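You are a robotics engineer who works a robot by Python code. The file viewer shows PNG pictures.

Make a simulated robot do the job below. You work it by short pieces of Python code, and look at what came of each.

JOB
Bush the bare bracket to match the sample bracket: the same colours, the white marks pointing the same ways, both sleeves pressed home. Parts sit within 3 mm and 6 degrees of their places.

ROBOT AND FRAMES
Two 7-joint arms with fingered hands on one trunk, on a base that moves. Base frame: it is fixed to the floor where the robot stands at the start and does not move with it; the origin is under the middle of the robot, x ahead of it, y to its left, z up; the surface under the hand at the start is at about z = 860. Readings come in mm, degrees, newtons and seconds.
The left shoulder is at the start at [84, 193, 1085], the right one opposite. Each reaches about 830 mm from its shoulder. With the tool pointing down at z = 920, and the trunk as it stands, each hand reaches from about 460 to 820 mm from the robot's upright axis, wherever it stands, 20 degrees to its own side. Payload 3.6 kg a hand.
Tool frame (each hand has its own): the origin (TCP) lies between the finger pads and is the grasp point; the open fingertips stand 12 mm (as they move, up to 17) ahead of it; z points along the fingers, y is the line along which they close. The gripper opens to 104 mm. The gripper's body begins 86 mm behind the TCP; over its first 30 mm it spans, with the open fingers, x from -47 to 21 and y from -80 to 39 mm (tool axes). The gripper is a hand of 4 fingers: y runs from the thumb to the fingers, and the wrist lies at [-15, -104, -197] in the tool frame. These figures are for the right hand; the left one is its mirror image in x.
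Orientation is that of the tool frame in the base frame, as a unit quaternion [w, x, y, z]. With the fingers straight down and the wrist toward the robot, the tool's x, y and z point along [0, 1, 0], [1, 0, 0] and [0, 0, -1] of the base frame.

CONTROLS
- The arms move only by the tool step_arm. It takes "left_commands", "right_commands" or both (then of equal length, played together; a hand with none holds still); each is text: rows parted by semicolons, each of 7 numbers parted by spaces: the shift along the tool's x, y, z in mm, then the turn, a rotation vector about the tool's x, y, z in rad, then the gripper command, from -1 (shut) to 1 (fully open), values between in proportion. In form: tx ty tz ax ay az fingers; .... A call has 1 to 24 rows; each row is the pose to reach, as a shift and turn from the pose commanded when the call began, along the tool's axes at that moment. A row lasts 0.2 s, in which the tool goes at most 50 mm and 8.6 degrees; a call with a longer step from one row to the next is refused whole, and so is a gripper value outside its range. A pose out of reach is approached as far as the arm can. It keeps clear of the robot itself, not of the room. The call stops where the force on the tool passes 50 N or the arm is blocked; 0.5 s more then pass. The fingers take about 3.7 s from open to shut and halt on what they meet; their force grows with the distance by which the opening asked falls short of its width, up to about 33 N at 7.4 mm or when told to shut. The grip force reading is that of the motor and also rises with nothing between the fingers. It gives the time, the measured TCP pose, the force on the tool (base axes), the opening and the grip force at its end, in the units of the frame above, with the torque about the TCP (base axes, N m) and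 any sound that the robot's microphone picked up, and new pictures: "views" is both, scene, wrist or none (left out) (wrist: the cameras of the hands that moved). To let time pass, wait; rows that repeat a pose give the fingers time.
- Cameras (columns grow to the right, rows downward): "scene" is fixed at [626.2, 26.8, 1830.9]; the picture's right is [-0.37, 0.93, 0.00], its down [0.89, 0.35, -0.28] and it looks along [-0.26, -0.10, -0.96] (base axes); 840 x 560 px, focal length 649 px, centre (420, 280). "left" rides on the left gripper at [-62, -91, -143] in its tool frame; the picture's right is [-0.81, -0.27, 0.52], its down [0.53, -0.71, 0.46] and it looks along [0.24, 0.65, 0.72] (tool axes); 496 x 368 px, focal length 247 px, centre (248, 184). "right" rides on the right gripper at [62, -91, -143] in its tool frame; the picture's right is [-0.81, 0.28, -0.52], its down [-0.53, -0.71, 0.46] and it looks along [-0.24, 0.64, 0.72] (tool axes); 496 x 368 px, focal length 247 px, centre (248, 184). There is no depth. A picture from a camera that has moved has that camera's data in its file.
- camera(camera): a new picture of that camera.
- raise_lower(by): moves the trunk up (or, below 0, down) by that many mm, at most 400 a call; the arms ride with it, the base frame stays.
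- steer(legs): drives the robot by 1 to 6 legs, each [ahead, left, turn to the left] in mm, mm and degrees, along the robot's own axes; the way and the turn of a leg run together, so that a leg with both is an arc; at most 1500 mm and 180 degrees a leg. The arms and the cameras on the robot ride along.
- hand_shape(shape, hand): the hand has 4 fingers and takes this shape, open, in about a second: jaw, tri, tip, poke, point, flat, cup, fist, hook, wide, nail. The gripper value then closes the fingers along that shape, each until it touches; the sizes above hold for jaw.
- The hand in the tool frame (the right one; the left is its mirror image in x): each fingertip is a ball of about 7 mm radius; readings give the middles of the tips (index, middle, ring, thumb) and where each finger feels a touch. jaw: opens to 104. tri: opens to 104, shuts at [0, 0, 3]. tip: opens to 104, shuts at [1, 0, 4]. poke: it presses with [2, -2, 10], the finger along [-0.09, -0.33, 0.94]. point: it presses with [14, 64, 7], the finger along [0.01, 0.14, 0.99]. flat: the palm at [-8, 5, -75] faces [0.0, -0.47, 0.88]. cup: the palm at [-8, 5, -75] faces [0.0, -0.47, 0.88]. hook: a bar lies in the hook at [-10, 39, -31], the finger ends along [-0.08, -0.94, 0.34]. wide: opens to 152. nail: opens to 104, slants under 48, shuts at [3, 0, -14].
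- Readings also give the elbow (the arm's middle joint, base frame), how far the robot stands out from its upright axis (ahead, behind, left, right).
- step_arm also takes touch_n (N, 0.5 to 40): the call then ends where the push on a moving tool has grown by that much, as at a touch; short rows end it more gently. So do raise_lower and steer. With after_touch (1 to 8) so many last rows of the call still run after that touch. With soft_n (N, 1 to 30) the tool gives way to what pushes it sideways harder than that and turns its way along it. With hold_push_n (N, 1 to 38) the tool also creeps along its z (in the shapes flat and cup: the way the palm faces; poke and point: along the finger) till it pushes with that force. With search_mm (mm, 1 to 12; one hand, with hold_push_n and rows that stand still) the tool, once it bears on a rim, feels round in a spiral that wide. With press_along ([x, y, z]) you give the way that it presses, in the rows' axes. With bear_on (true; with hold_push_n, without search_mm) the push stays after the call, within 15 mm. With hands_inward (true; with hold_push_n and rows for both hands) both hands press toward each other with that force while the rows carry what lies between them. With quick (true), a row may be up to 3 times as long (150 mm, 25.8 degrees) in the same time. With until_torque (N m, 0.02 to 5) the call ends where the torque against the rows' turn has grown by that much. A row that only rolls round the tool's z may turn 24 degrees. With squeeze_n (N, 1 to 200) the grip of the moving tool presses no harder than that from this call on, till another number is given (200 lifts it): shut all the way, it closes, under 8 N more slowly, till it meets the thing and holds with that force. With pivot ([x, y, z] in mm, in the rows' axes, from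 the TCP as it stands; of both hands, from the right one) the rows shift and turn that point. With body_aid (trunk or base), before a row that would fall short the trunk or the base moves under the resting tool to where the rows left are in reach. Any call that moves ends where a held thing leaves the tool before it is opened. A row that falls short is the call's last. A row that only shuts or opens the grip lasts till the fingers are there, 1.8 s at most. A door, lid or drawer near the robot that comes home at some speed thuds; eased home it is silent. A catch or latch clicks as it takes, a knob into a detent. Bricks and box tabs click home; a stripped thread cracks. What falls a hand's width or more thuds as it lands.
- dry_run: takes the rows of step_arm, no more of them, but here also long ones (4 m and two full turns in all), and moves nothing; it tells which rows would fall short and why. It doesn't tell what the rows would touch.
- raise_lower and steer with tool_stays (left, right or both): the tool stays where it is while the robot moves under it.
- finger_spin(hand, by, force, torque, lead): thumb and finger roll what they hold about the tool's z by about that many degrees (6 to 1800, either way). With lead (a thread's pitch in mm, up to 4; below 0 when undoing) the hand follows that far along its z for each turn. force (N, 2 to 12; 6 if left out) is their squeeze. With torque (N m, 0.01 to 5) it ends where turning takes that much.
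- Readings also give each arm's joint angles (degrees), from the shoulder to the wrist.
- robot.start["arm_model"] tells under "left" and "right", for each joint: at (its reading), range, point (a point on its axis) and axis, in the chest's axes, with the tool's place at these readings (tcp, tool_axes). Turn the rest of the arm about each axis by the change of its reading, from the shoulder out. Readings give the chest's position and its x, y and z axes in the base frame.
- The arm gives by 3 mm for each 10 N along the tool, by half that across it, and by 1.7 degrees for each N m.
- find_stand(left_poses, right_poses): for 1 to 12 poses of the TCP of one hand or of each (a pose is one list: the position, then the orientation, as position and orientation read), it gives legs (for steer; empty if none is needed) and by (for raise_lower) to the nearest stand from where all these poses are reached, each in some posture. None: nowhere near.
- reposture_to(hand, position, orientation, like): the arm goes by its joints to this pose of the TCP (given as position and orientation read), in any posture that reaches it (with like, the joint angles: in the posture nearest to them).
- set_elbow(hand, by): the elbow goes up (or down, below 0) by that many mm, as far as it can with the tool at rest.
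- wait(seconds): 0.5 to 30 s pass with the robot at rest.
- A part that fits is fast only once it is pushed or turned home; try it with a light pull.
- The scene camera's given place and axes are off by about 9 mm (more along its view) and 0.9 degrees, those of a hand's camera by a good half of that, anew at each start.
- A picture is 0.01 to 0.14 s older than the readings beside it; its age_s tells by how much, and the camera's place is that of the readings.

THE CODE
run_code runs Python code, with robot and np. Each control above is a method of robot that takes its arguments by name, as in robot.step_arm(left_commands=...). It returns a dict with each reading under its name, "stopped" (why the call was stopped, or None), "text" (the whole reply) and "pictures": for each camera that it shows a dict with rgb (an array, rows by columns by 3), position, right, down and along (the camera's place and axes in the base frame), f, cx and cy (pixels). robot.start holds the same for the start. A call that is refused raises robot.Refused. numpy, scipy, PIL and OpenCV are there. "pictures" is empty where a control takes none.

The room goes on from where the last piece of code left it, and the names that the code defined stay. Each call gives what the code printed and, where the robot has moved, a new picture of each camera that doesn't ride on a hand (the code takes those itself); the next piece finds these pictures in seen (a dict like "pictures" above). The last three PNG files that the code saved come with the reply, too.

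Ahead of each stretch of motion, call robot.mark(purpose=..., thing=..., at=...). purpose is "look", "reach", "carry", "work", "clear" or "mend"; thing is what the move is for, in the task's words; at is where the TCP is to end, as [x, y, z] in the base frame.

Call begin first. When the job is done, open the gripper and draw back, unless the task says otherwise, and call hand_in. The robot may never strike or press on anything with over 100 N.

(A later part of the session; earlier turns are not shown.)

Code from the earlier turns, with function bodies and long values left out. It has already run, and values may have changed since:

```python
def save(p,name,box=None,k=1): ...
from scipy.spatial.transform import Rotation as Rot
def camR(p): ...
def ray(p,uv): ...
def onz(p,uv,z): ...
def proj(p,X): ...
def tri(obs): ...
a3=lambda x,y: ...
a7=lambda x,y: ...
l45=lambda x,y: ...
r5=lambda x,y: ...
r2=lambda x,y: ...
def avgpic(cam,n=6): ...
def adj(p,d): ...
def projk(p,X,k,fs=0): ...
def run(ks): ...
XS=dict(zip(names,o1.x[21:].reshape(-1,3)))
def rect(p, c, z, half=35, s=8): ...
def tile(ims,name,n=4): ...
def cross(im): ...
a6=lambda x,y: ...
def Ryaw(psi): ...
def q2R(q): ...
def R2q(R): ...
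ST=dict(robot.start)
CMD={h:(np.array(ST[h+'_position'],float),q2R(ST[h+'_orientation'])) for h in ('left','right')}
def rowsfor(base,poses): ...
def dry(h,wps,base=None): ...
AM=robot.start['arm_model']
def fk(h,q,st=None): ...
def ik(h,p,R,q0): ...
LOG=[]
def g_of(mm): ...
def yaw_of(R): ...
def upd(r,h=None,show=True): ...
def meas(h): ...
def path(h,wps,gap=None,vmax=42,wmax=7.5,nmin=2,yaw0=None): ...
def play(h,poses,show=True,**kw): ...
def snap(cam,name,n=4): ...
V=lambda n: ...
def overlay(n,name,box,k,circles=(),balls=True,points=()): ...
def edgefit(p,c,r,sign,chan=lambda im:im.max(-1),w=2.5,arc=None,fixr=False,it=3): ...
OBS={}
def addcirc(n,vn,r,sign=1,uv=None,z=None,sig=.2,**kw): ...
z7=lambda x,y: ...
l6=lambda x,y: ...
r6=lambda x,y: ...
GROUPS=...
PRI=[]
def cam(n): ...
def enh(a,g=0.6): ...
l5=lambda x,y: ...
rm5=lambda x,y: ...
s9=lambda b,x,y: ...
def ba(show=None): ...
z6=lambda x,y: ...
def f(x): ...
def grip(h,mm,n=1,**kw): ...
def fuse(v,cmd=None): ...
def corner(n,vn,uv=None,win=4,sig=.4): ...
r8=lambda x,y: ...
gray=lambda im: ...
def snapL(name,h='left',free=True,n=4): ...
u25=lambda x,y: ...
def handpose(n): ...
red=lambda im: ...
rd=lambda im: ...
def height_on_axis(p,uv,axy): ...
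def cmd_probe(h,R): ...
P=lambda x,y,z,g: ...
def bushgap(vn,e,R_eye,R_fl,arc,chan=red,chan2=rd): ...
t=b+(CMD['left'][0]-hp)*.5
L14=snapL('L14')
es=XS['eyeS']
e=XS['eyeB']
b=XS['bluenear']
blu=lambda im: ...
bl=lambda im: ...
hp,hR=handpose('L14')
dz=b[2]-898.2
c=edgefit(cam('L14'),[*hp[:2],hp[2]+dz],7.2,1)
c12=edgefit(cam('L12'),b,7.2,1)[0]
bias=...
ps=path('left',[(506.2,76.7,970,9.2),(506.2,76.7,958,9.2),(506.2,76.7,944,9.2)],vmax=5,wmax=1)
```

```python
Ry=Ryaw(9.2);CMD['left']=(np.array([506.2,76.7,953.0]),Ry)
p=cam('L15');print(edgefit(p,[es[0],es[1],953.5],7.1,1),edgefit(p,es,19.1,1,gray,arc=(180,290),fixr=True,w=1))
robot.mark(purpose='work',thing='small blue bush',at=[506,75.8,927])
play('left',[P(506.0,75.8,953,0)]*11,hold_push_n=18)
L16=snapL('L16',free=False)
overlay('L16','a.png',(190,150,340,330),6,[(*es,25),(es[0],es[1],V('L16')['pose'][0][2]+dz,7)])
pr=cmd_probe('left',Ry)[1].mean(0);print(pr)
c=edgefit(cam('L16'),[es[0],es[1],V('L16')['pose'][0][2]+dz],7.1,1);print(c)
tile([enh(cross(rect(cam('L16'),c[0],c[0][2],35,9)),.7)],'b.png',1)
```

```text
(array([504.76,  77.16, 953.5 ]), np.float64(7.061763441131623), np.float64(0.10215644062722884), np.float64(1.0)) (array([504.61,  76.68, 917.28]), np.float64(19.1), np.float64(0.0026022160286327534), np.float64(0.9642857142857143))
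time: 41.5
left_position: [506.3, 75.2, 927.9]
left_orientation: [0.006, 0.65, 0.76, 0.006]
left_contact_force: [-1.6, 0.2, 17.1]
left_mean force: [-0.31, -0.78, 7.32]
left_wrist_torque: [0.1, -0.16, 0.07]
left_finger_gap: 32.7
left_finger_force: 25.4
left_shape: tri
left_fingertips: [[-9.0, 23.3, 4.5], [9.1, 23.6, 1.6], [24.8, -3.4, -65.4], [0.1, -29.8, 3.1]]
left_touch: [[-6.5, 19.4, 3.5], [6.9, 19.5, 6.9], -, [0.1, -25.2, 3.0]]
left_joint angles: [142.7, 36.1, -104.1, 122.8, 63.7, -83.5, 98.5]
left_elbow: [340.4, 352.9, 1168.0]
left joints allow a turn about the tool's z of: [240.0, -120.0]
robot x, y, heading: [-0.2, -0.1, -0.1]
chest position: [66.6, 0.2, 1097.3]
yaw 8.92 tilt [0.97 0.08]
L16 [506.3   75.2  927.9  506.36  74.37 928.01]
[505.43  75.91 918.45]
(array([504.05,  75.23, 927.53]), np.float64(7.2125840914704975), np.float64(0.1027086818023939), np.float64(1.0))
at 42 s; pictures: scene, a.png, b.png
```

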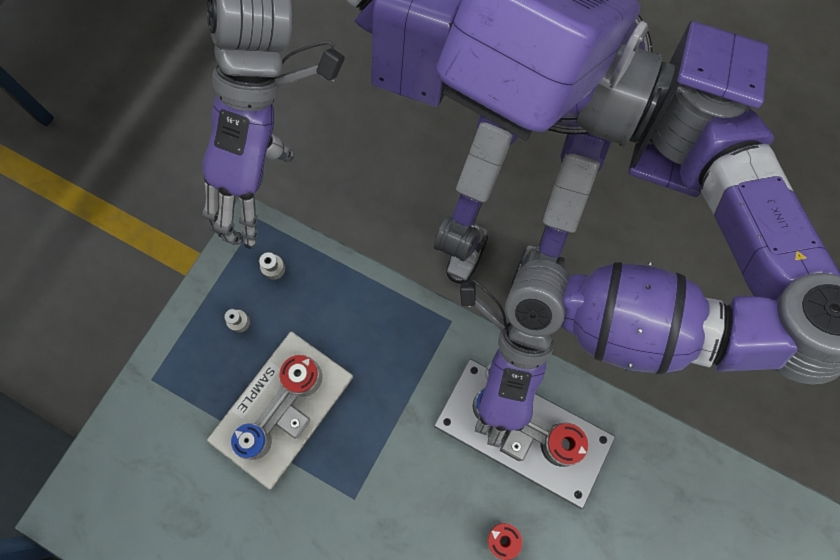

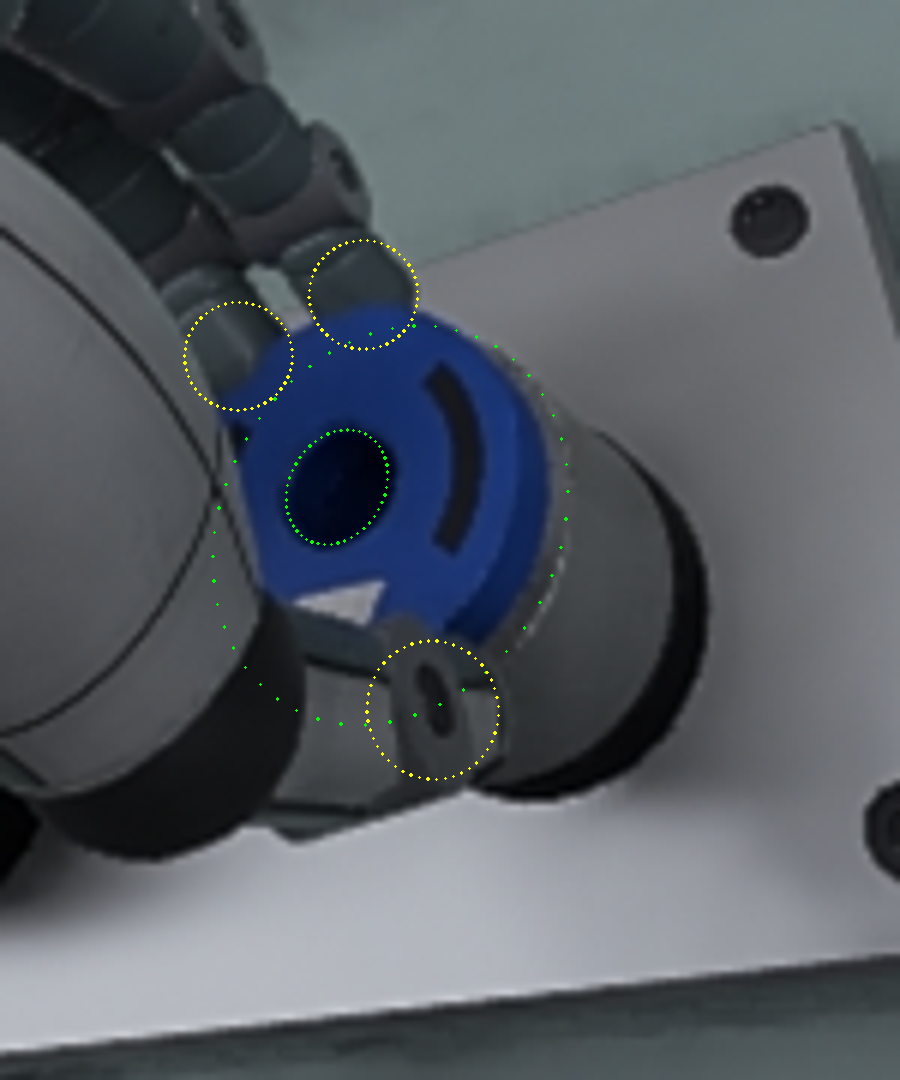

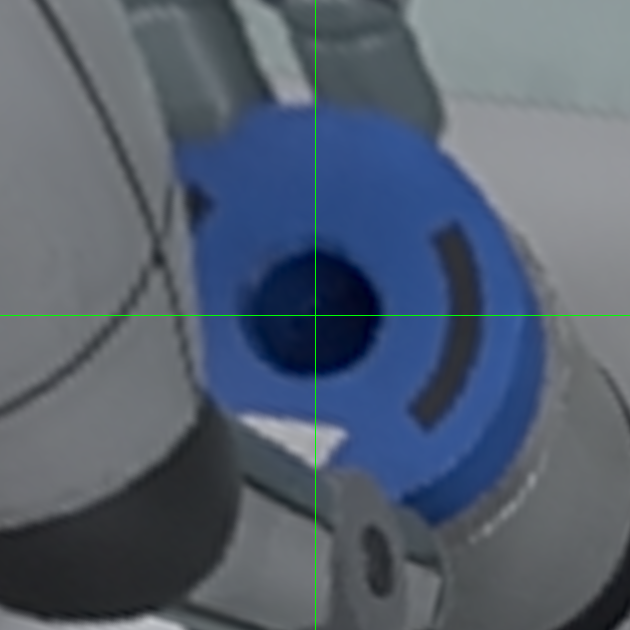

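```python
CMD['left']=(np.array([505.9,75.8,918.5]),Ry)
robot.mark(purpose='work',thing='small blue bush',at=[505,75.8,937])
play('left',[P(505.9,75.8,927.5,0),P(505.9,75.8,927.5,50),P(505.4,75.8,935,50),P(505.2,75.8,942.5,50),P(505.2,75.8,942.5,50),P(505.2,75.8,942.5,16)])
L17=snapL('L17');bushgap('L17',es,25,23,(180,280),blu,bl)
if not ST['stopped'] and abs(ST['left_finger_gap']-16)<4:
    play('left',[P(505.2,75.8,942.5,16)]*9,hold_push_n=30)
    L18=snapL('L18',free=False);bushgap('L18',es,25,23,(180,280),blu,bl)
    overlay('L18','a.png',(190,150,340,330),6,[(*es,25)])
    print(cmd_probe('left',Ry)[1].mean(0))
```

```text
time: 44.8
left_position: [504.7, 76.7, 941.9]
left_orientation: [0.001, 0.649, 0.76, 0.001]
left_contact_force: [0.0, -0.9, -0.3]
left_mean force: [-0.16, -0.11, 0.23]
left_wrist_torque: [0.03, -0.01, 0.02]
left_finger_gap: 16.4
left_finger_force: 0.0
left_shape: tri
left_fingertips: [[-9.4, 14.1, 4.1], [9.6, 13.7, 4.6], [24.8, -6.6, -55.3], [0.1, -14.5, 3.9]]
left_joint angles: [144.0, 36.4, -102.3, 122.4, 66.9, -84.6, 96.8]
left_elbow: [335.9, 354.9, 1174.8]
left joints allow a turn about the tool's z of: [230.0, -120.0]
robot x, y, heading: [-0.2, -0.1, -0.1]
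chest position: [66.7, -0.8, 1097.0]
yaw 9.01 tilt [0.16 0.01]
L17 [504.7   76.7  941.9  504.82  75.36 942.87 505.2   75.8  942.5 ]
L17 eye [503.74  76.04 917.28] top (np.float64(927.3071397114145), array([-0.06,  0.06])) under (np.float64(919.1737150047177), array([ 0.18, -0.2 ]))
time: 47.1
left_position: [506.7, 74.9, 935.3]
left_orientation: [0.007, 0.65, 0.76, 0.002]
left_contact_force: [-0.2, 1.0, 21.1]
left_mean force: [-3.3, 0.43, 22.32]
left_wrist_torque: [0.01, -0.05, -0.01]
left_finger_gap: 14.4
left_finger_force: 0.0
left_shape: tri
left_fingertips: [[-6.5, 4.5, 0.3], [9.5, 7.9, 0.0], [24.7, -7.0, -55.9], [1.0, -6.4, -1.0]]
left_touch: [[-6.0, 2.1, 7.2], [12.6, 4.7, 6.7], -, [-2.0, -6.8, 7.0]]
left_joint angles: [142.6, 36.5, -102.5, 122.7, 64.7, -84.1, 97.7]
left_elbow: [337.4, 357.7, 1165.9]
left joints allow a turn about the tool's z of: [240.0, -120.0]
robot x, y, heading: [0.0, -0.1, -0.1]
chest position: [65.3, -0.9, 1097.6]
heard: snap
yaw 8.92 tilt [ 0.76 -0.35]
L18 [506.7   74.9  935.3  505.88  74.39 935.85]
L18 eye [505.15  75.31 917.28] top (np.float64(926.5419789555592), array([-0.35,  0.38])) under (np.float64(918.5738265860033), array([-0.71,  0.77]))
[504.52  76.02 922.85]
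at 47 s; pictures: scene, a.png
```

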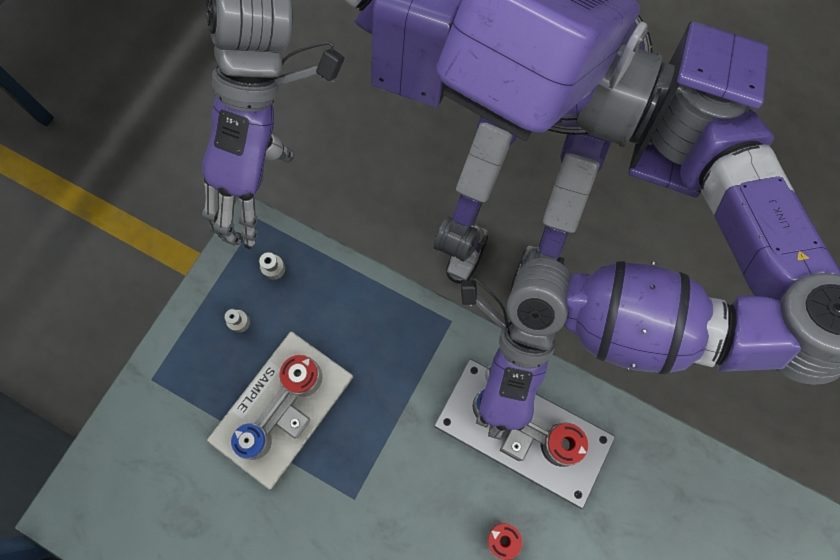

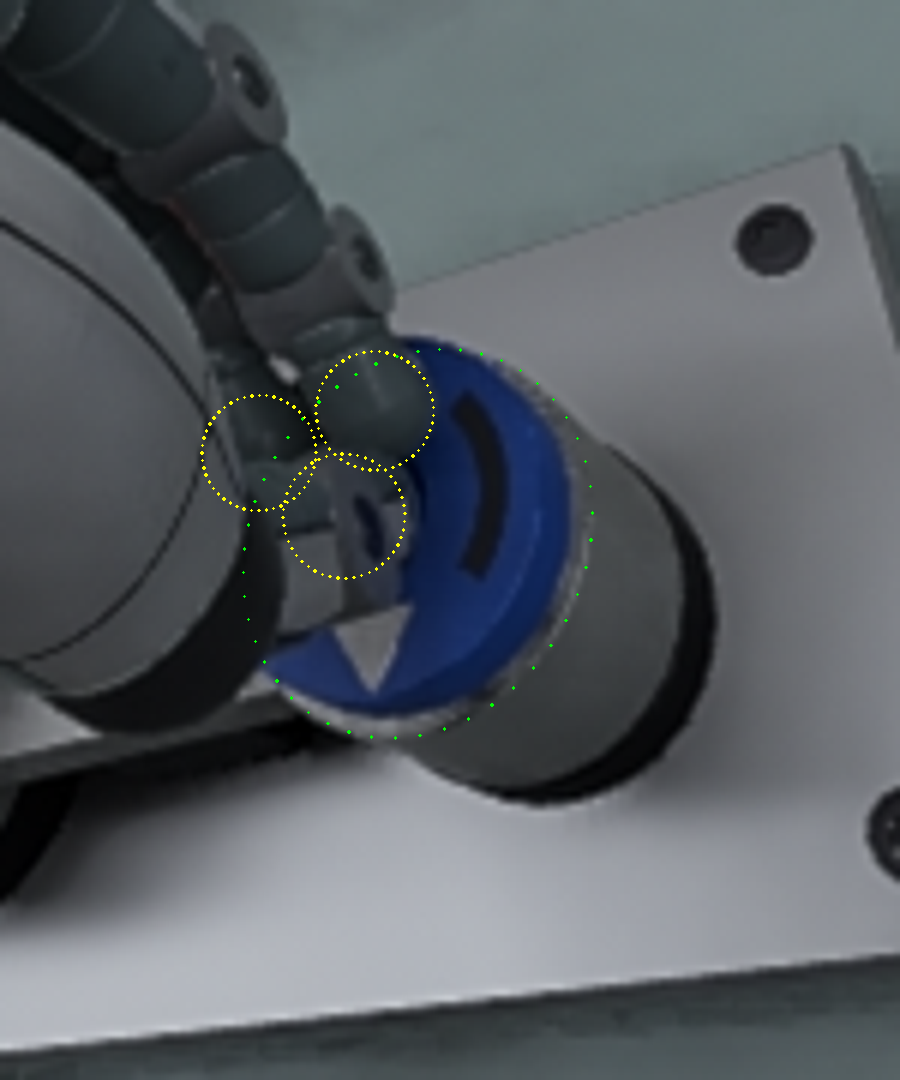

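```python
CMD['left']=(np.array([505.0,75.8,922.9]),Ry)
robot.mark(purpose='clear',thing='small blue bush',at=[480,400,1060])
ps=[P(505,75.8,930,16),P(505,75.8,941,16)]
keep=CMD['left'];CMD['left']=(np.array([505,75.8,941.]),Ry)
ps+=path('left',[(505,75.8,1020,9.2),(480,400,1060,-35)],gap=80)
CMD['left']=keep
print(len(ps),robot.dry_run(left_commands=rowsfor(CMD['left'],ps))['text'])
play('left',ps)
L19=snapL('L19');S19=snap('scene','S19')
save(L19,'l.png',k=2.5)
tile([cross(rect(cam(v),c,926,35,6)) for v in ('S19','L19') for c in (e,es)],'b.png',2)
rng=np.random.default_rng(0);rg=np.array(AM['right']['range'])
sols=[]
for i in range(30):
    q,err=ik('right',np.array([518.7,190,925]),Ryaw(55),rng.uniform(rg[:,0],rg[:,1]))
    if err<1: sols.append(q);print(np.round(q),np.round(fk('right',q)[2][3]))
print(ST['right_joint angles'])
```

```text
13 every row is in reach
left fingertips at the last pose, as now bent (base frame): [[479.0, 392.0, 1060.0], [492.0, 403.0, 1060.0], [489.0, 425.0, 1116.0], [476.0, 405.0, 1060.0]]
time: 50.1
left_position: [480.4, 402.2, 1060.3]
left_orientation: [0.002, 0.888, 0.46, -0.001]
left_contact_force: [0.1, 1.5, 0.8]
left_wrist_torque: [-0.03, 0.01, -0.01]
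left_finger_gap: 79.7
left_finger_force: 0.1
left_shape: tri
left_fingertips: [[-8.6, 47.1, 3.8], [9.2, 47.7, 3.8], [24.9, -6.3, -55.5], [0.5, -48.9, 2.8]]
left_joint angles: [146.7, 81.6, -84.3, 91.8, 108.9, -84.0, -20.5]
left_elbow: [152.5, 497.1, 1119.1]
left joints allow a turn about the tool's z of: [70.0, -110.0]
robot x, y, heading: [-0.2, -0.1, -0.1]
chest position: [68.2, 0.5, 1097.6]
yaw -35.23 tilt [ 0.   -0.26]
L19 [ 480.4   402.2  1060.3   480.07  402.17 1060.87  480.    400.   1060.  ]
[ 170.  -19. -145.   85.    3.   15.  156.] [ 302.  -77. 1281.]
[ 115.    2.  -73.   85. -116.   72. -154.] [ 396. -174. 1051.]
[ 135.    3.  -98.   85.  -96.   51. -148.] [ 392. -181. 1148.]
[ 86. -20. -34.  85.  25. -99.  -2.] [330. -71. 933.]
[109.  -0. -66.  85.  58. -78.  22.] [ 390. -164. 1023.]
[102.  -5. -56.  85.  49. -86.  17.] [ 378. -142.  987.]
[  84.  -23.  -30.   85.   20. -101.   -5.] [319. -57. 929.]
[ 170.  -19. -145.   85.    3.   15.  156.] [ 302.  -77. 1281.]
[ 125.    4.  -86.   85. -106.   62. -150.] [ 398. -183. 1099.]
[  98.   -7.  -51.   85. -136.   89. -167.] [ 370. -129.  971.]
[106.  -2. -62.  85.  55. -81.  20.] [ 386. -156. 1008.]
[48.6, 123.4, 19.2, 124.2, -66.6, 68.5, -138.3]
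at 50 s; pictures: scene, l.png, b.png
```

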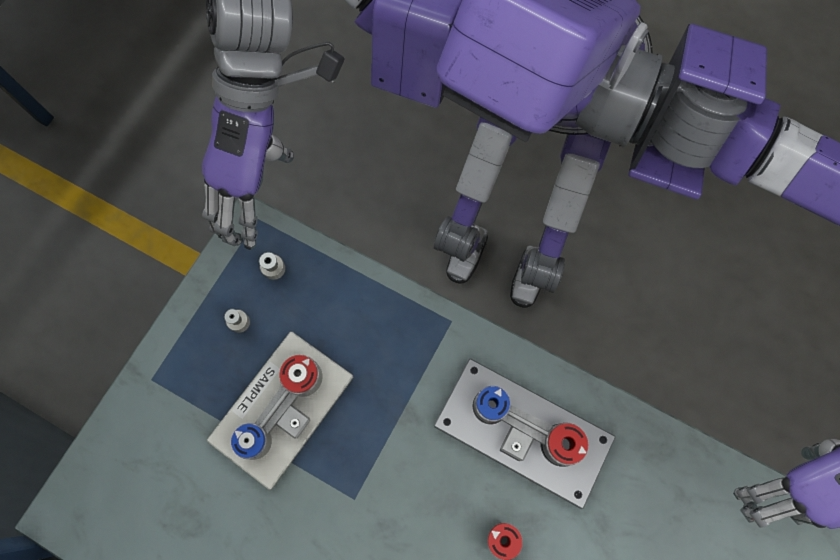

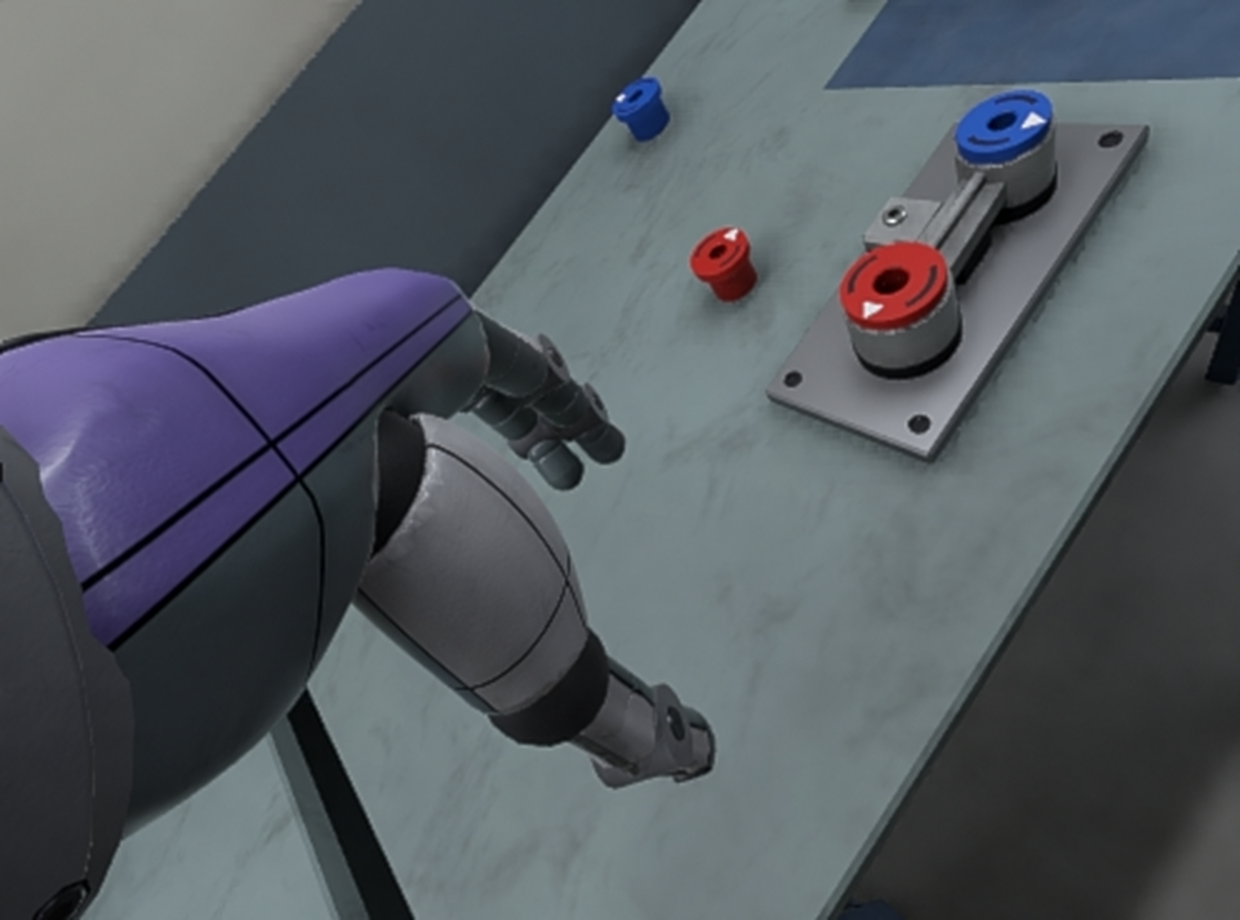

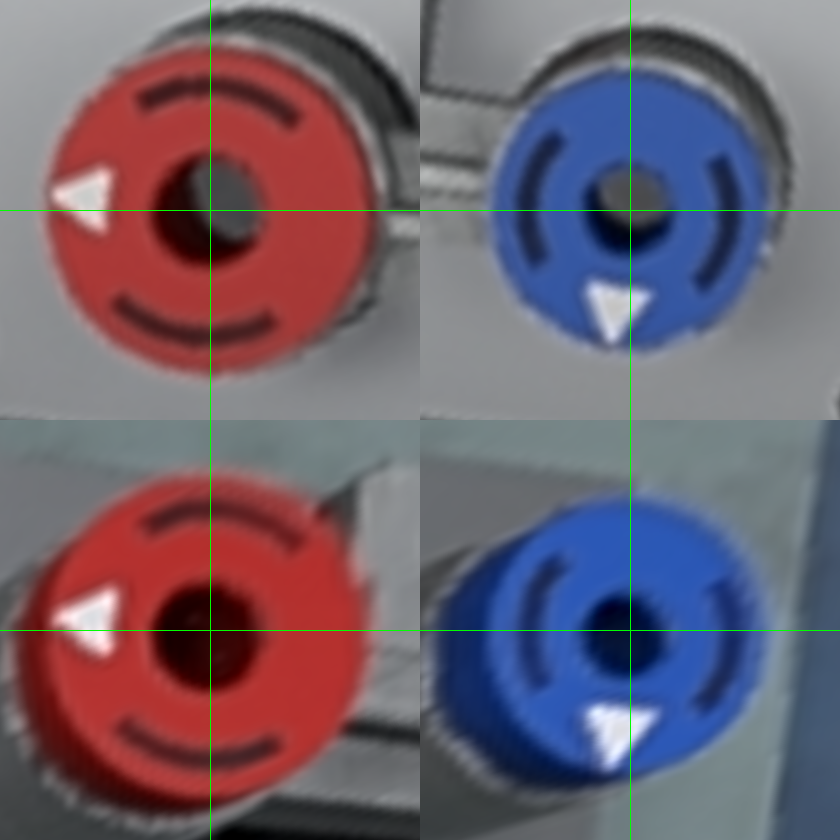

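```python
pr=cmd_probe('right',Ryaw(0))[1];print(pr,pr.mean(0),CMD['right'][0],[l['right_position'] for l in LOG[-6:]])
CMD['right']=(np.array([400.9,-271.3,1127.8]),Ryaw(0))
for pa,pb in ((0,30),(10,40),(20,40),(20,55),(28,50)):
    print(pa,pb,end=' ')
    dry('right',[(425,-317.6,960,pa),(425,-317.6,898,pa),(425,-317.6,990,pa),(518.7,190,995,pb),(518.7,190,920,pb),(518.7,190,990,pb),(524.6,-329.7,980,pa),(524.6,-329.7,898,pa),(524.6,-329.7,990,pa),(504.5,76,995,pb),(504.5,76,920,pb)])
```

```text
[[ 401.55 -271.8  1127.4 ]
 [ 401.05 -271.5  1127.3 ]
 [ 401.45 -271.2  1127.  ]
 [ 400.65 -271.9  1127.1 ]] [ 401.17 -271.6  1127.2 ] [ 400.8 -271.3 1128. ] [[400.9, -271.3, 1126.9], [400.7, -271.3, 1126.9], [401.2, -272.1, 1127.7], [400.9, -271.6, 1126.9], [400.6, -271.3, 1127.9], [400.1, -271.8, 1127.2]]
0 30 right hand would fall short: row 4, 5, 6, 7, 10, 11 (row 4: joint 2 at its end (1 is at the shoulder); short by 201.0 mm and 12.0 degrees; another posture of the arm reaches the last pose; with body_aid the robot looks for a place from which the rows are in reach)
10 40 every row is in reach
20 40 every row is in reach
20 55 every row is in reach
28 50 right hand would fall short: row 1, 2, 3, 7, 8, 9, 10 (row 1: joint 7 at its end (1 is at the shoulder); short by 10.0 mm and 2.0 degrees; another posture of the arm reaches the last pose; with body_aid the robot looks for a place from which the rows are in reach)
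at 50 s; pictures: scene
```

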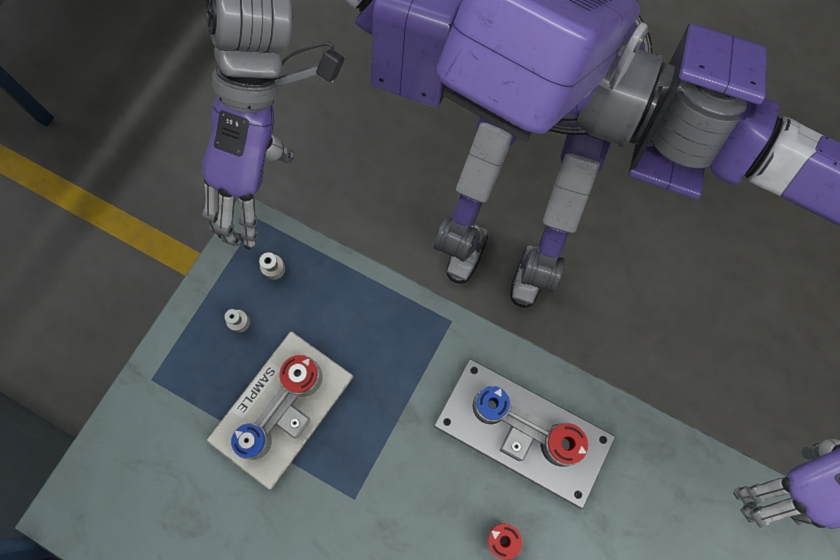

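```python
q0=np.array(ST['right_joint angles'])
for seed in ([85,70,-35,125,-90,70,-160],[100,70,-50,125,-90,70,-160],[115,70,-65,125,-90,70,-160]):
    q1,err=ik('right',np.array([425,-317.6,960]),Ryaw(8),np.array(seed,float))
    print(np.round(q1),err,np.round(fk('right',q1)[2][3]))
    for s_ in np.linspace(0,1,6):
        a,B,Ps=fk('right',q0+(q1-q0)*s_);print('   ',np.round(a),round(yaw_of(B)),np.round(np.degrees(B[:2,2])))
for n,R_ in (('slbig',13),('slsmall',11)):
    for v in ('S19','R11'): print(n,v,edgefit(cam(v),XS[n],R_,0,gray,w=1.5)[:2],edgefit(cam(v),XS[n],5.3 if R_>12 else 3.4,1,gray,w=1.5)[:2])
```

```text
[  84.   97.  -37.  133.  -97.   65. -146.] 0.006389294760969861 [  84. -504. 1118.]
    [ 402. -271. 1127.] 0 [-0.  0.]
    [ 405. -307. 1099.] -2 [1. 1.]
    [ 408. -330. 1066.] -2 [1. 1.]
    [ 413. -338. 1029.] 0 [0. 1.]
    [ 418. -334.  993.] 3 [0. 1.]
    [ 425. -318.  960.] 8 [-0. -0.]
[  97.   96.  -49.  133.  -98.   67. -146.] 0.004930258118774539 [  86. -505. 1107.]
    [ 402. -271. 1127.] 0 [-0.  0.]
    [ 403. -314. 1100.] -3 [1. 1.]
    [ 404. -339. 1065.] -3 [1. 2.]
    [ 408. -346. 1028.] -2 [1. 2.]
    [ 416. -338.  992.] 2 [0. 2.]
    [ 425. -318.  960.] 8 [-0. -0.]
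[ 111.   95.  -62.  133.  -99.   69. -146.] 0.004372773716880729 [  88. -505. 1100.]
    [ 402. -271. 1127.] 0 [-0.  0.]
    [ 399. -321. 1101.] -4 [1. 1.]
    [ 399. -348. 1065.] -5 [1. 3.]
    [ 404. -353. 1026.] -3 [1. 3.]
    [ 413. -341.  989.] 2 [0. 3.]
    [ 425. -318.  960.] 8 [-0. -0.]
slbig S19 (array([ 425.24, -317.25,  901.08]), np.float64(13.164906863353636)) (array([ 425.17, -317.29,  901.08]), np.float64(5.334631387884334))
slbig R11 (array([ 425.58, -317.41,  901.08]), np.float64(12.734987963780679)) (array([ 425.63, -317.43,  901.08]), np.float64(5.811040736940568))
slsmall S19 (array([ 524.24, -329.59,  901.07]), np.float64(11.063376159735121)) (array([ 524.51, -329.74,  901.07]), np.float64(3.3740805314575613))
slsmall R11 (array([ 524.68, -329.21,  901.07]), np.float64(11.175445257042497)) (array([ 524.79, -329.35,  901.07]), np.float64(3.6381035893096456))
at 50 s; pictures: none, as the robot has not moved
```

```python
robot.mark(purpose='reach',thing='big sleeve',at=[425.2,-317.5,902.7])
upd(robot.hand_shape(shape='tri',hand='right'),'right',False)
r=upd(robot.reposture_to(hand='right',position=[425.2,-317.5,950],orientation=[float(v) for v in R2q(Ryaw(10))],like=[104,95,-55,133,-98,68,-148]),'right')
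CMD['right']=(np.array([425.2,-317.5,950]),Ryaw(10))
print(cmd_probe('right',Ryaw(10))[1].mean(0))
R20=snapL('R20','right');S20=snap('scene','S20')
save(R20,'r.png',k=2.5)
sb=XS['slbig']
overlay('R20','a.png',(156,150,306,330),6,[(*sb,13),(*sb,5.4)])
```

```text
time: 53.5
right_position: [424.4, -316.9, 950.4]
right_orientation: [0.0, 0.643, 0.766, -0.001]
right_contact_force: [-0.4, -0.8, -0.5]
right_wrist_torque: [-0.02, 0.0, -0.01]
right_finger_gap: 102.2
right_finger_force: 0.1
right_shape: tri
right_fingertips: [[8.9, 57.7, 3.3], [-8.9, 59.4, 3.6], [-25.6, -6.8, -55.4], [0.2, -59.8, 2.1]]
right_joint angles: [101.3, 95.3, -55.5, 132.8, -98.5, 65.7, -148.3]
right_elbow: [83.9, -507.0, 1104.6]
robot x, y, heading: [-0.2, -0.1, -0.1]
chest position: [68.1, 0.4, 1097.8]
yaw 9.98 tilt [-0.07 -0.09]
[ 425.09 -317.38  949.9 ]
R20 [ 424.4  -316.9   950.4   424.83 -316.74  950.54  425.2  -317.5   950.  ]
at 54 s; pictures: scene, r.png, a.png
```

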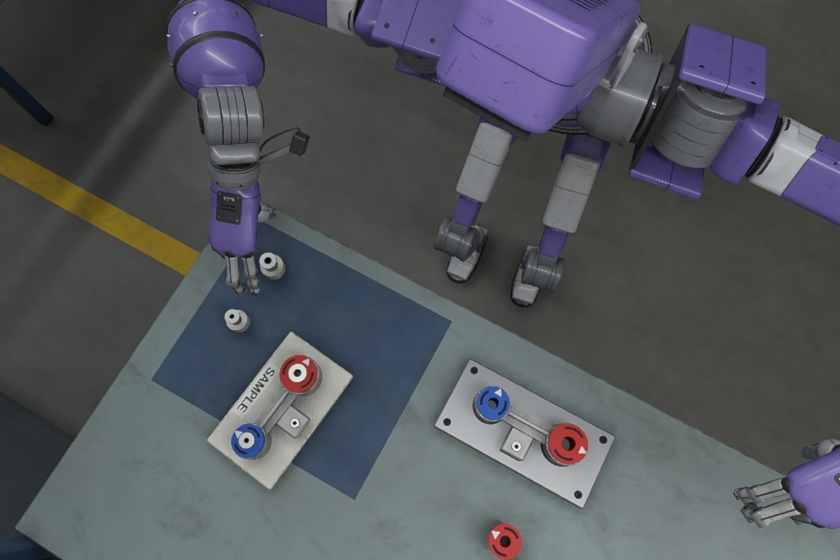

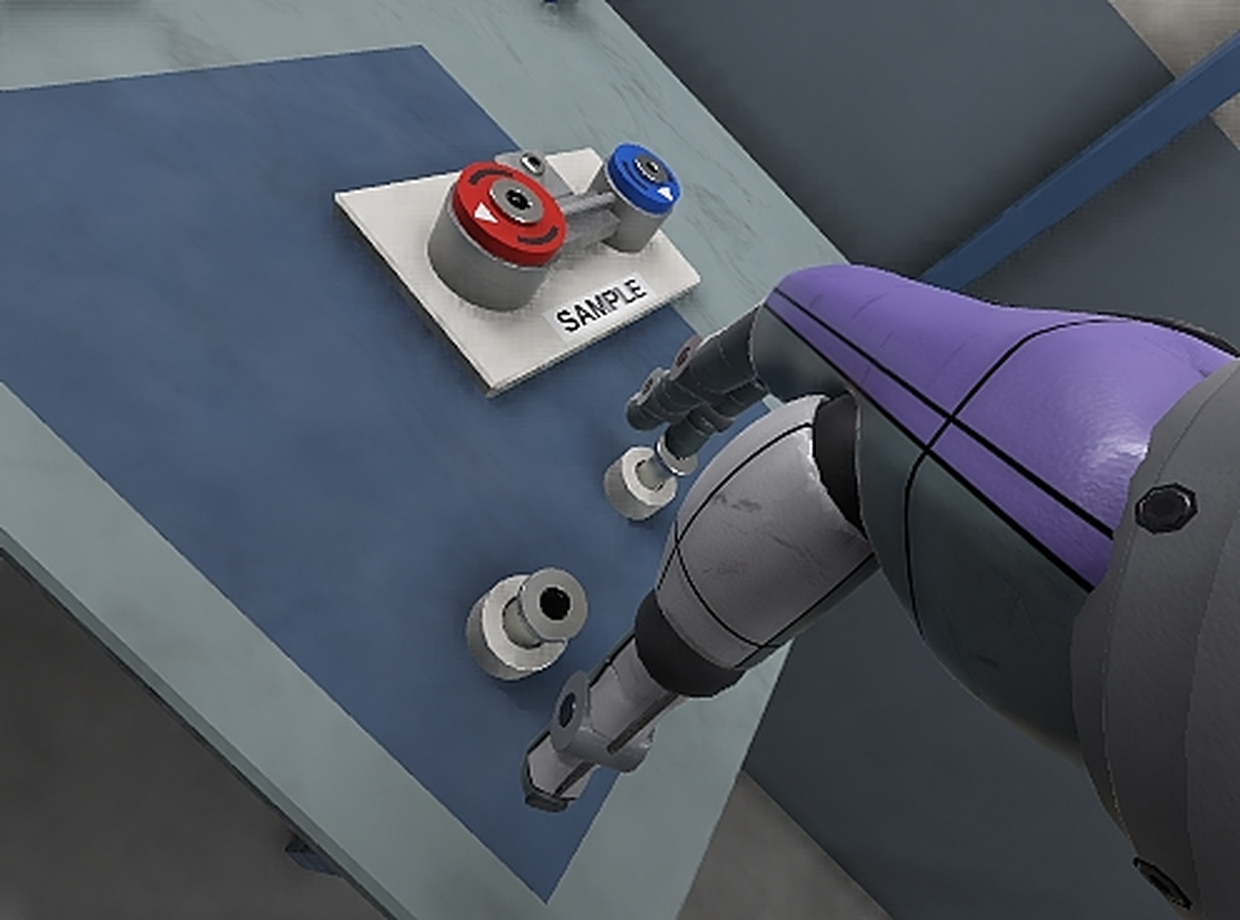

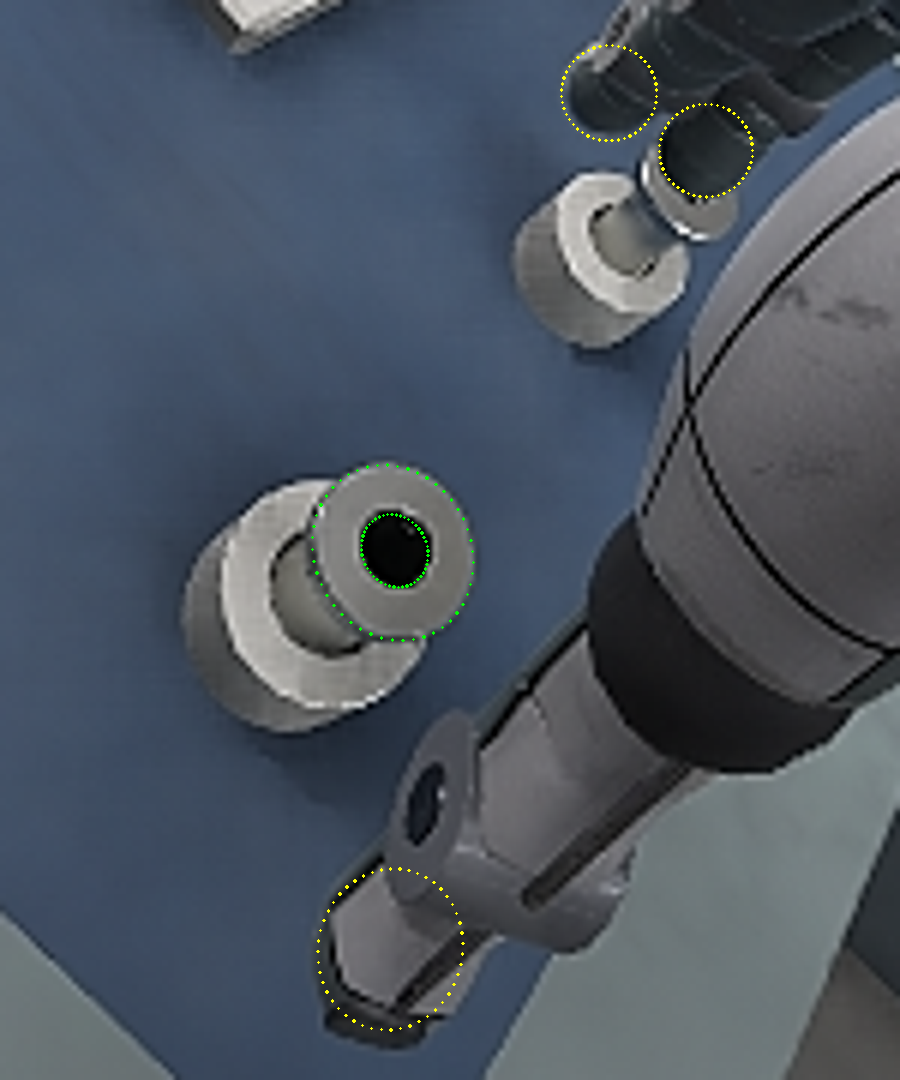

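```python
XS['holeB']=np.r_[e[:2],926.3];XS['holeS']=np.r_[es[:2],926.3];GROUPS+=[['holeB','holeS'],['slbig','slsmall']]
addcirc('holeB','S19',27,-1,chan=rd,w=1.5,sig=.25);addcirc('holeS','S19',23,-1,chan=bl,w=1.5,sig=.25)
addcirc('holeB','S19',9.2,1,chan=red,w=1.5,sig=.25);addcirc('holeS','S19',7.3,1,chan=blu,w=1.5,sig=.25)
addcirc('holeB','L19',9.1,1,w=1.5,sig=.25);addcirc('holeS','L19',7.1,1,w=1.5,sig=.25)
for n in ('screw2','screw3','screw4'): addcirc(n,'L19',5.6,1,chan=gray,sig=.4)
addcirc('smallred','L19',7,1,sig=.25);OBS[('mat3','L19')]=(u25(824,89),.6)
addcirc('slbig','R20',5.5,1,chan=gray,w=1.5);addcirc('sred','R20',5.5,1,chan=gray,w=2,sig=.3);addcirc('sblue','R20',3.5,1,chan=gray,w=2,sig=.4)
OBS[('mat3','R20')]=(u25(423,44),.5);OBS[('sc1','R20')]=(u25(334,192),.6);OBS[('sc4','R20')]=(u25(491,389),.6)
ba(['mat1','eyeB','eyeS','holeB','holeS','slbig','slsmall','sred'])
PRI.append(('holeB',2,927.0,.8))
ba(['mat1','eyeB','eyeS','holeB','holeS','slbig','slsmall','sred','smallred'])
sb=XS['slbig'];print(handpose('R20')[0])
overlay('R20','a.png',(180,215,250,285),13,[(*sb,13),(*sb,5.4),(sb[0],sb[1],sb[2]-4,13),(sb[0],sb[1],876,17),(sb[0],sb[1],860,17)])
pa,pb=10,40
dry('right',[(425,-317.6,902,pa),(425,-317.6,990,pa),(518.7,190,995,pb),(518.7,190,920,pb),(518.7,190,990,pb),(524.6,-329.7,980,pa),(524.6,-329.7,898,pa),(524.6,-329.7,990,pa),(504.5,76,995,pb),(504.5,76,920,pb)])
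```

```text
holeB S19 [518.64 190.   926.3 ] r 27.00 e 0.09 f 1.00 moved px [ 0.04 -0.04]
holeS S19 [504.5   76.01 926.3 ] r 22.91 e 0.10 f 1.00 moved px [0.09 0.03]
holeB S19 [518.81 189.82 926.3 ] r 9.42 e 0.20 f 1.00 moved px [-0.16  0.07]
holeS S19 [505.03  76.03 926.3 ] r 7.62 e 0.20 f 1.00 moved px [-0.11  0.37]
holeB L19 [517.3  190.89 926.3 ] r 8.85 e 0.12 f 1.00 moved px [0.73 0.63]
holeS L19 [503.19  77.36 926.3 ] r 6.74 e 0.12 f 1.00 moved px [0.62 0.72]
screw2 L19 [488.11 244.3  874.32] r 5.84 e 0.12 f 1.00 moved px [0.7  0.12]
screw3 L19 [572.9  233.88 874.34] r 5.90 e 0.19 f 1.00 moved px [0.85 0.22]
screw4 L19 [462.22  36.81 874.31] r 6.01 e 0.20 f 1.00 moved px [0.61 0.53]
smallred L19 [667.9  156.43 897.93] r 6.55 e 0.18 f 1.00 moved px [0.58 0.47]
slbig R20 [ 425.59 -317.51  901.08] r 5.84 e 0.10 f 1.00 moved px [ 0.19 -0.38]
sred R20 [ 567.04 -198.4   915.97] r 5.52 e 0.20 f 1.00 moved px [-0.09 -0.43]
sblue R20 [ 679.7  -224.25  915.94] r 2.84 e 0.31 f 1.00 moved px [-0.16 -0.77]
chi2 114.00434874455509 dof 248
S [  0.66  -4.79 -12.72   0.25  -0.81  -0.01] [0.97 1.96 1.1  0.12 0.07 0.05]
L [-2.35  1.29  2.44 -0.35  0.58  0.14] [0.45 0.43 0.61 0.08 0.08 0.07]
R [ 0.18  4.   -3.39 -0.37 -0.02  0.44] [0.51 0.47 0.76 0.08 0.09 0.09]
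eyeB [518.58 189.93 917.33] [0.39 0.36 0.81]
eyeS [504.47  75.87 917.4 ] [0.32 0.29 0.76]
holeB [518.62 189.94 925.79] [0.41 0.41 0.84]
holeS [504.74  75.97 925.83] [0.4  0.41 0.84]
mat1 [401.78 -22.5  860.05] [0.44 0.48 0.91]
slbig [ 425.36 -317.73  901.22] [0.47 0.44 0.99]
slsmall [ 524.81 -329.69  901.21] [0.55 0.55 0.99]
sred [ 566.6  -198.8   916.08] [0.45 0.31 0.8 ]
chi2 115.06171352558152 dof 249
S [  0.68  -4.91 -13.01   0.25  -0.81  -0.01] [0.97 1.95 1.07 0.12 0.07 0.05]
L [-2.51  1.14  2.16 -0.35  0.58  0.14] [0.42 0.41 0.56 0.08 0.08 0.07]
R [ 0.33  3.83 -3.67 -0.39 -0.02  0.44] [0.49 0.44 0.71 0.08 0.09 0.09]
eyeB [518.54 189.91 917.73] [0.39 0.36 0.72]
eyeS [504.44  75.86 917.79] [0.32 0.29 0.66]
holeB [518.58 189.93 926.41] [0.4  0.41 0.61]
holeS [504.71  75.98 926.39] [0.4  0.41 0.66]
mat1 [401.76 -22.5  860.45] [0.44 0.48 0.83]
slbig [ 425.32 -317.71  901.58] [0.47 0.44 0.93]
slsmall [ 524.76 -329.67  901.58] [0.54 0.55 0.93]
smallred [669.66 155.54 898.35] [0.4  0.38 0.68]
sred [ 566.56 -198.78  916.44] [0.45 0.31 0.72]
[ 424.75 -317.17  950.24]
every row is in reach
at 54 s; pictures: scene, a.png
```

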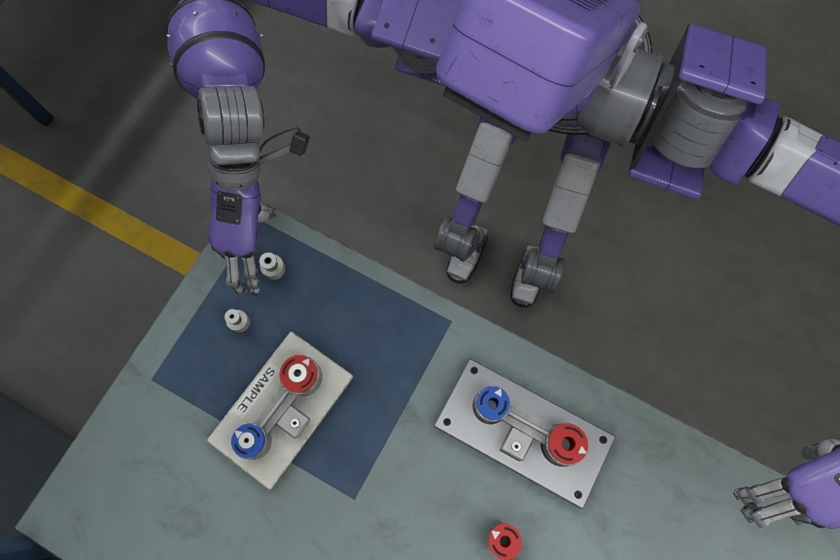

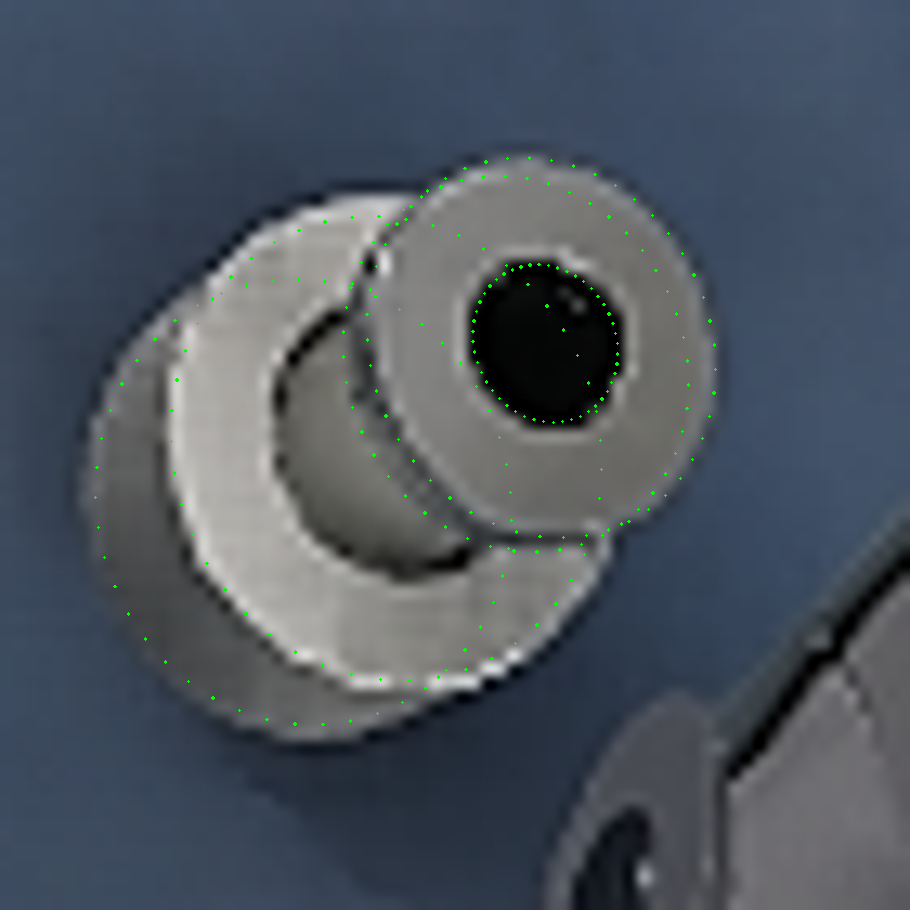

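```python
play('right',path('right',[(425.5,-317.9,930,10),(425.5,-317.9,902.6,10)],vmax=5,gap=48),touch_n=4)
R21=snapL('R21','right')
print(edgefit(cam('R21'),sb,5.6,1,gray,w=2))
overlay('R21','a.png',(186,150,306,300),7,[(*sb,13),(*sb,5.4)])
```

```text
time: 56.3
right_position: [424.3, -319.0, 901.9]
right_orientation: [0.0, 0.644, 0.765, -0.001]
right_contact_force: [0.1, -0.2, 0.1]
right_wrist_torque: [-0.01, -0.01, 0.01]
right_finger_gap: 47.2
right_finger_force: 0.0
right_shape: tri
right_fingertips: [[8.5, 30.8, 3.8], [-8.8, 31.3, 4.0], [-25.6, -6.8, -55.4], [0.0, -31.8, 2.7]]
right_joint angles: [95.6, 96.7, -60.8, 133.8, -106.3, 57.1, -145.9]
right_elbow: [81.1, -504.8, 1102.6]
right joints allow a turn about the tool's z of: [330.0, -10.0]
robot x, y, heading: [-0.2, -0.1, -0.1]
chest position: [68.1, 0.5, 1097.8]
yaw 9.82 tilt [-0.07 -0.09]
R21 [ 424.3  -319.    901.9   424.3  -318.38  903.24  425.5  -317.9   902.6 ]
(array([ 424.2 , -317.06,  901.58]), np.float64(5.711702181954629), np.float64(0.09710833120282913), np.float64(1.0))
at 56 s; pictures: scene, a.png
```

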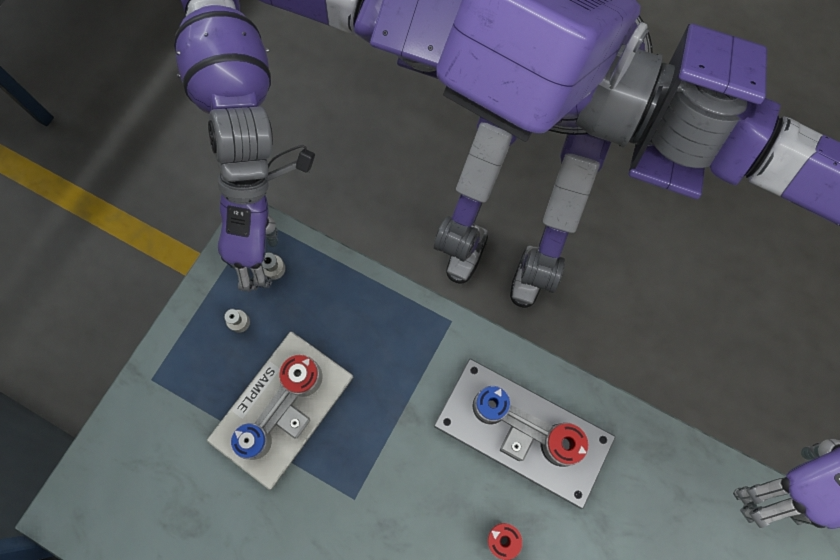

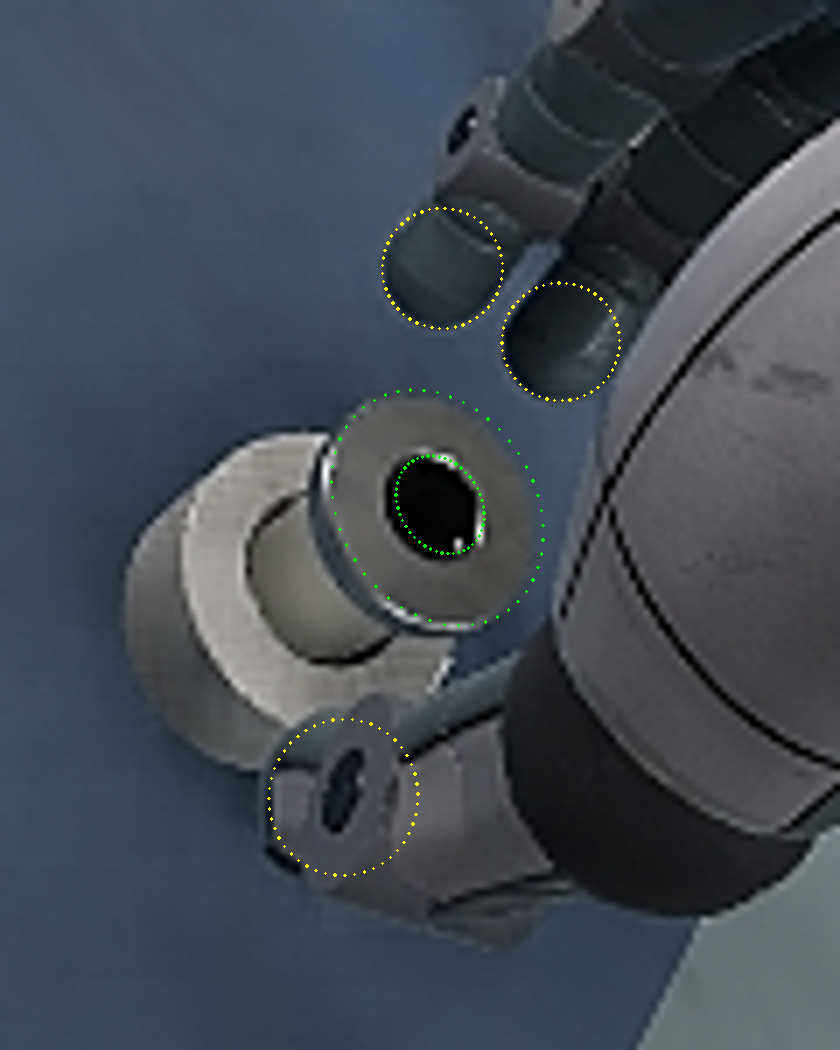

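```python
addcirc('slbig','R21',5.6,1,chan=gray,w=2);addcirc('sred','R21',5.5,1,chan=gray,w=2,sig=.35);addcirc('sblue','R21',3.5,1,chan=gray,w=2,sig=.6)
save(R21,'r.png',k=2.5)
ba(['mat1','holeB','holeS','slbig','slsmall','sred'])
hp,hR=handpose('R21');print(hp,hR.T@(XS['slbig']-hp))
```

```text
slbig R21 [ 424.2  -317.06  901.58] r 5.71 e 0.10 f 1.00 moved px [-1.28  0.55]
sred R21 [ 565.16 -198.83  916.44] r 5.53 e 0.19 f 1.00 moved px [-0.62  0.36]
sblue R21 [ 676.46 -224.97  916.55] r 2.35 e 0.19 f 1.00 moved px [-0.48  0.28]
chi2 119.0251940254754 dof 255
S [  0.5   -4.98 -12.96   0.25  -0.79  -0.01] [0.96 1.94 1.06 0.11 0.07 0.05]
L [-2.58  1.16  2.21 -0.36  0.59  0.15] [0.42 0.4  0.56 0.08 0.08 0.07]
R [ 0.42  3.84 -3.61 -0.39 -0.04  0.46] [0.48 0.44 0.69 0.07 0.09 0.08]
holeB [518.6  190.01 926.37] [0.4  0.41 0.61]
holeS [504.73  76.06 926.35] [0.4  0.4  0.66]
mat1 [401.74 -22.42 860.33] [0.44 0.47 0.82]
slbig [ 425.27 -317.67  901.  ] [0.46 0.39 0.86]
slsmall [ 524.78 -329.74  901.06] [0.54 0.53 0.89]
sred [ 566.55 -198.77  916.23] [0.44 0.28 0.68]
[ 425.02 -318.66  902.89] [0.95 0.41 1.89]
at 56 s; pictures: r.png
```

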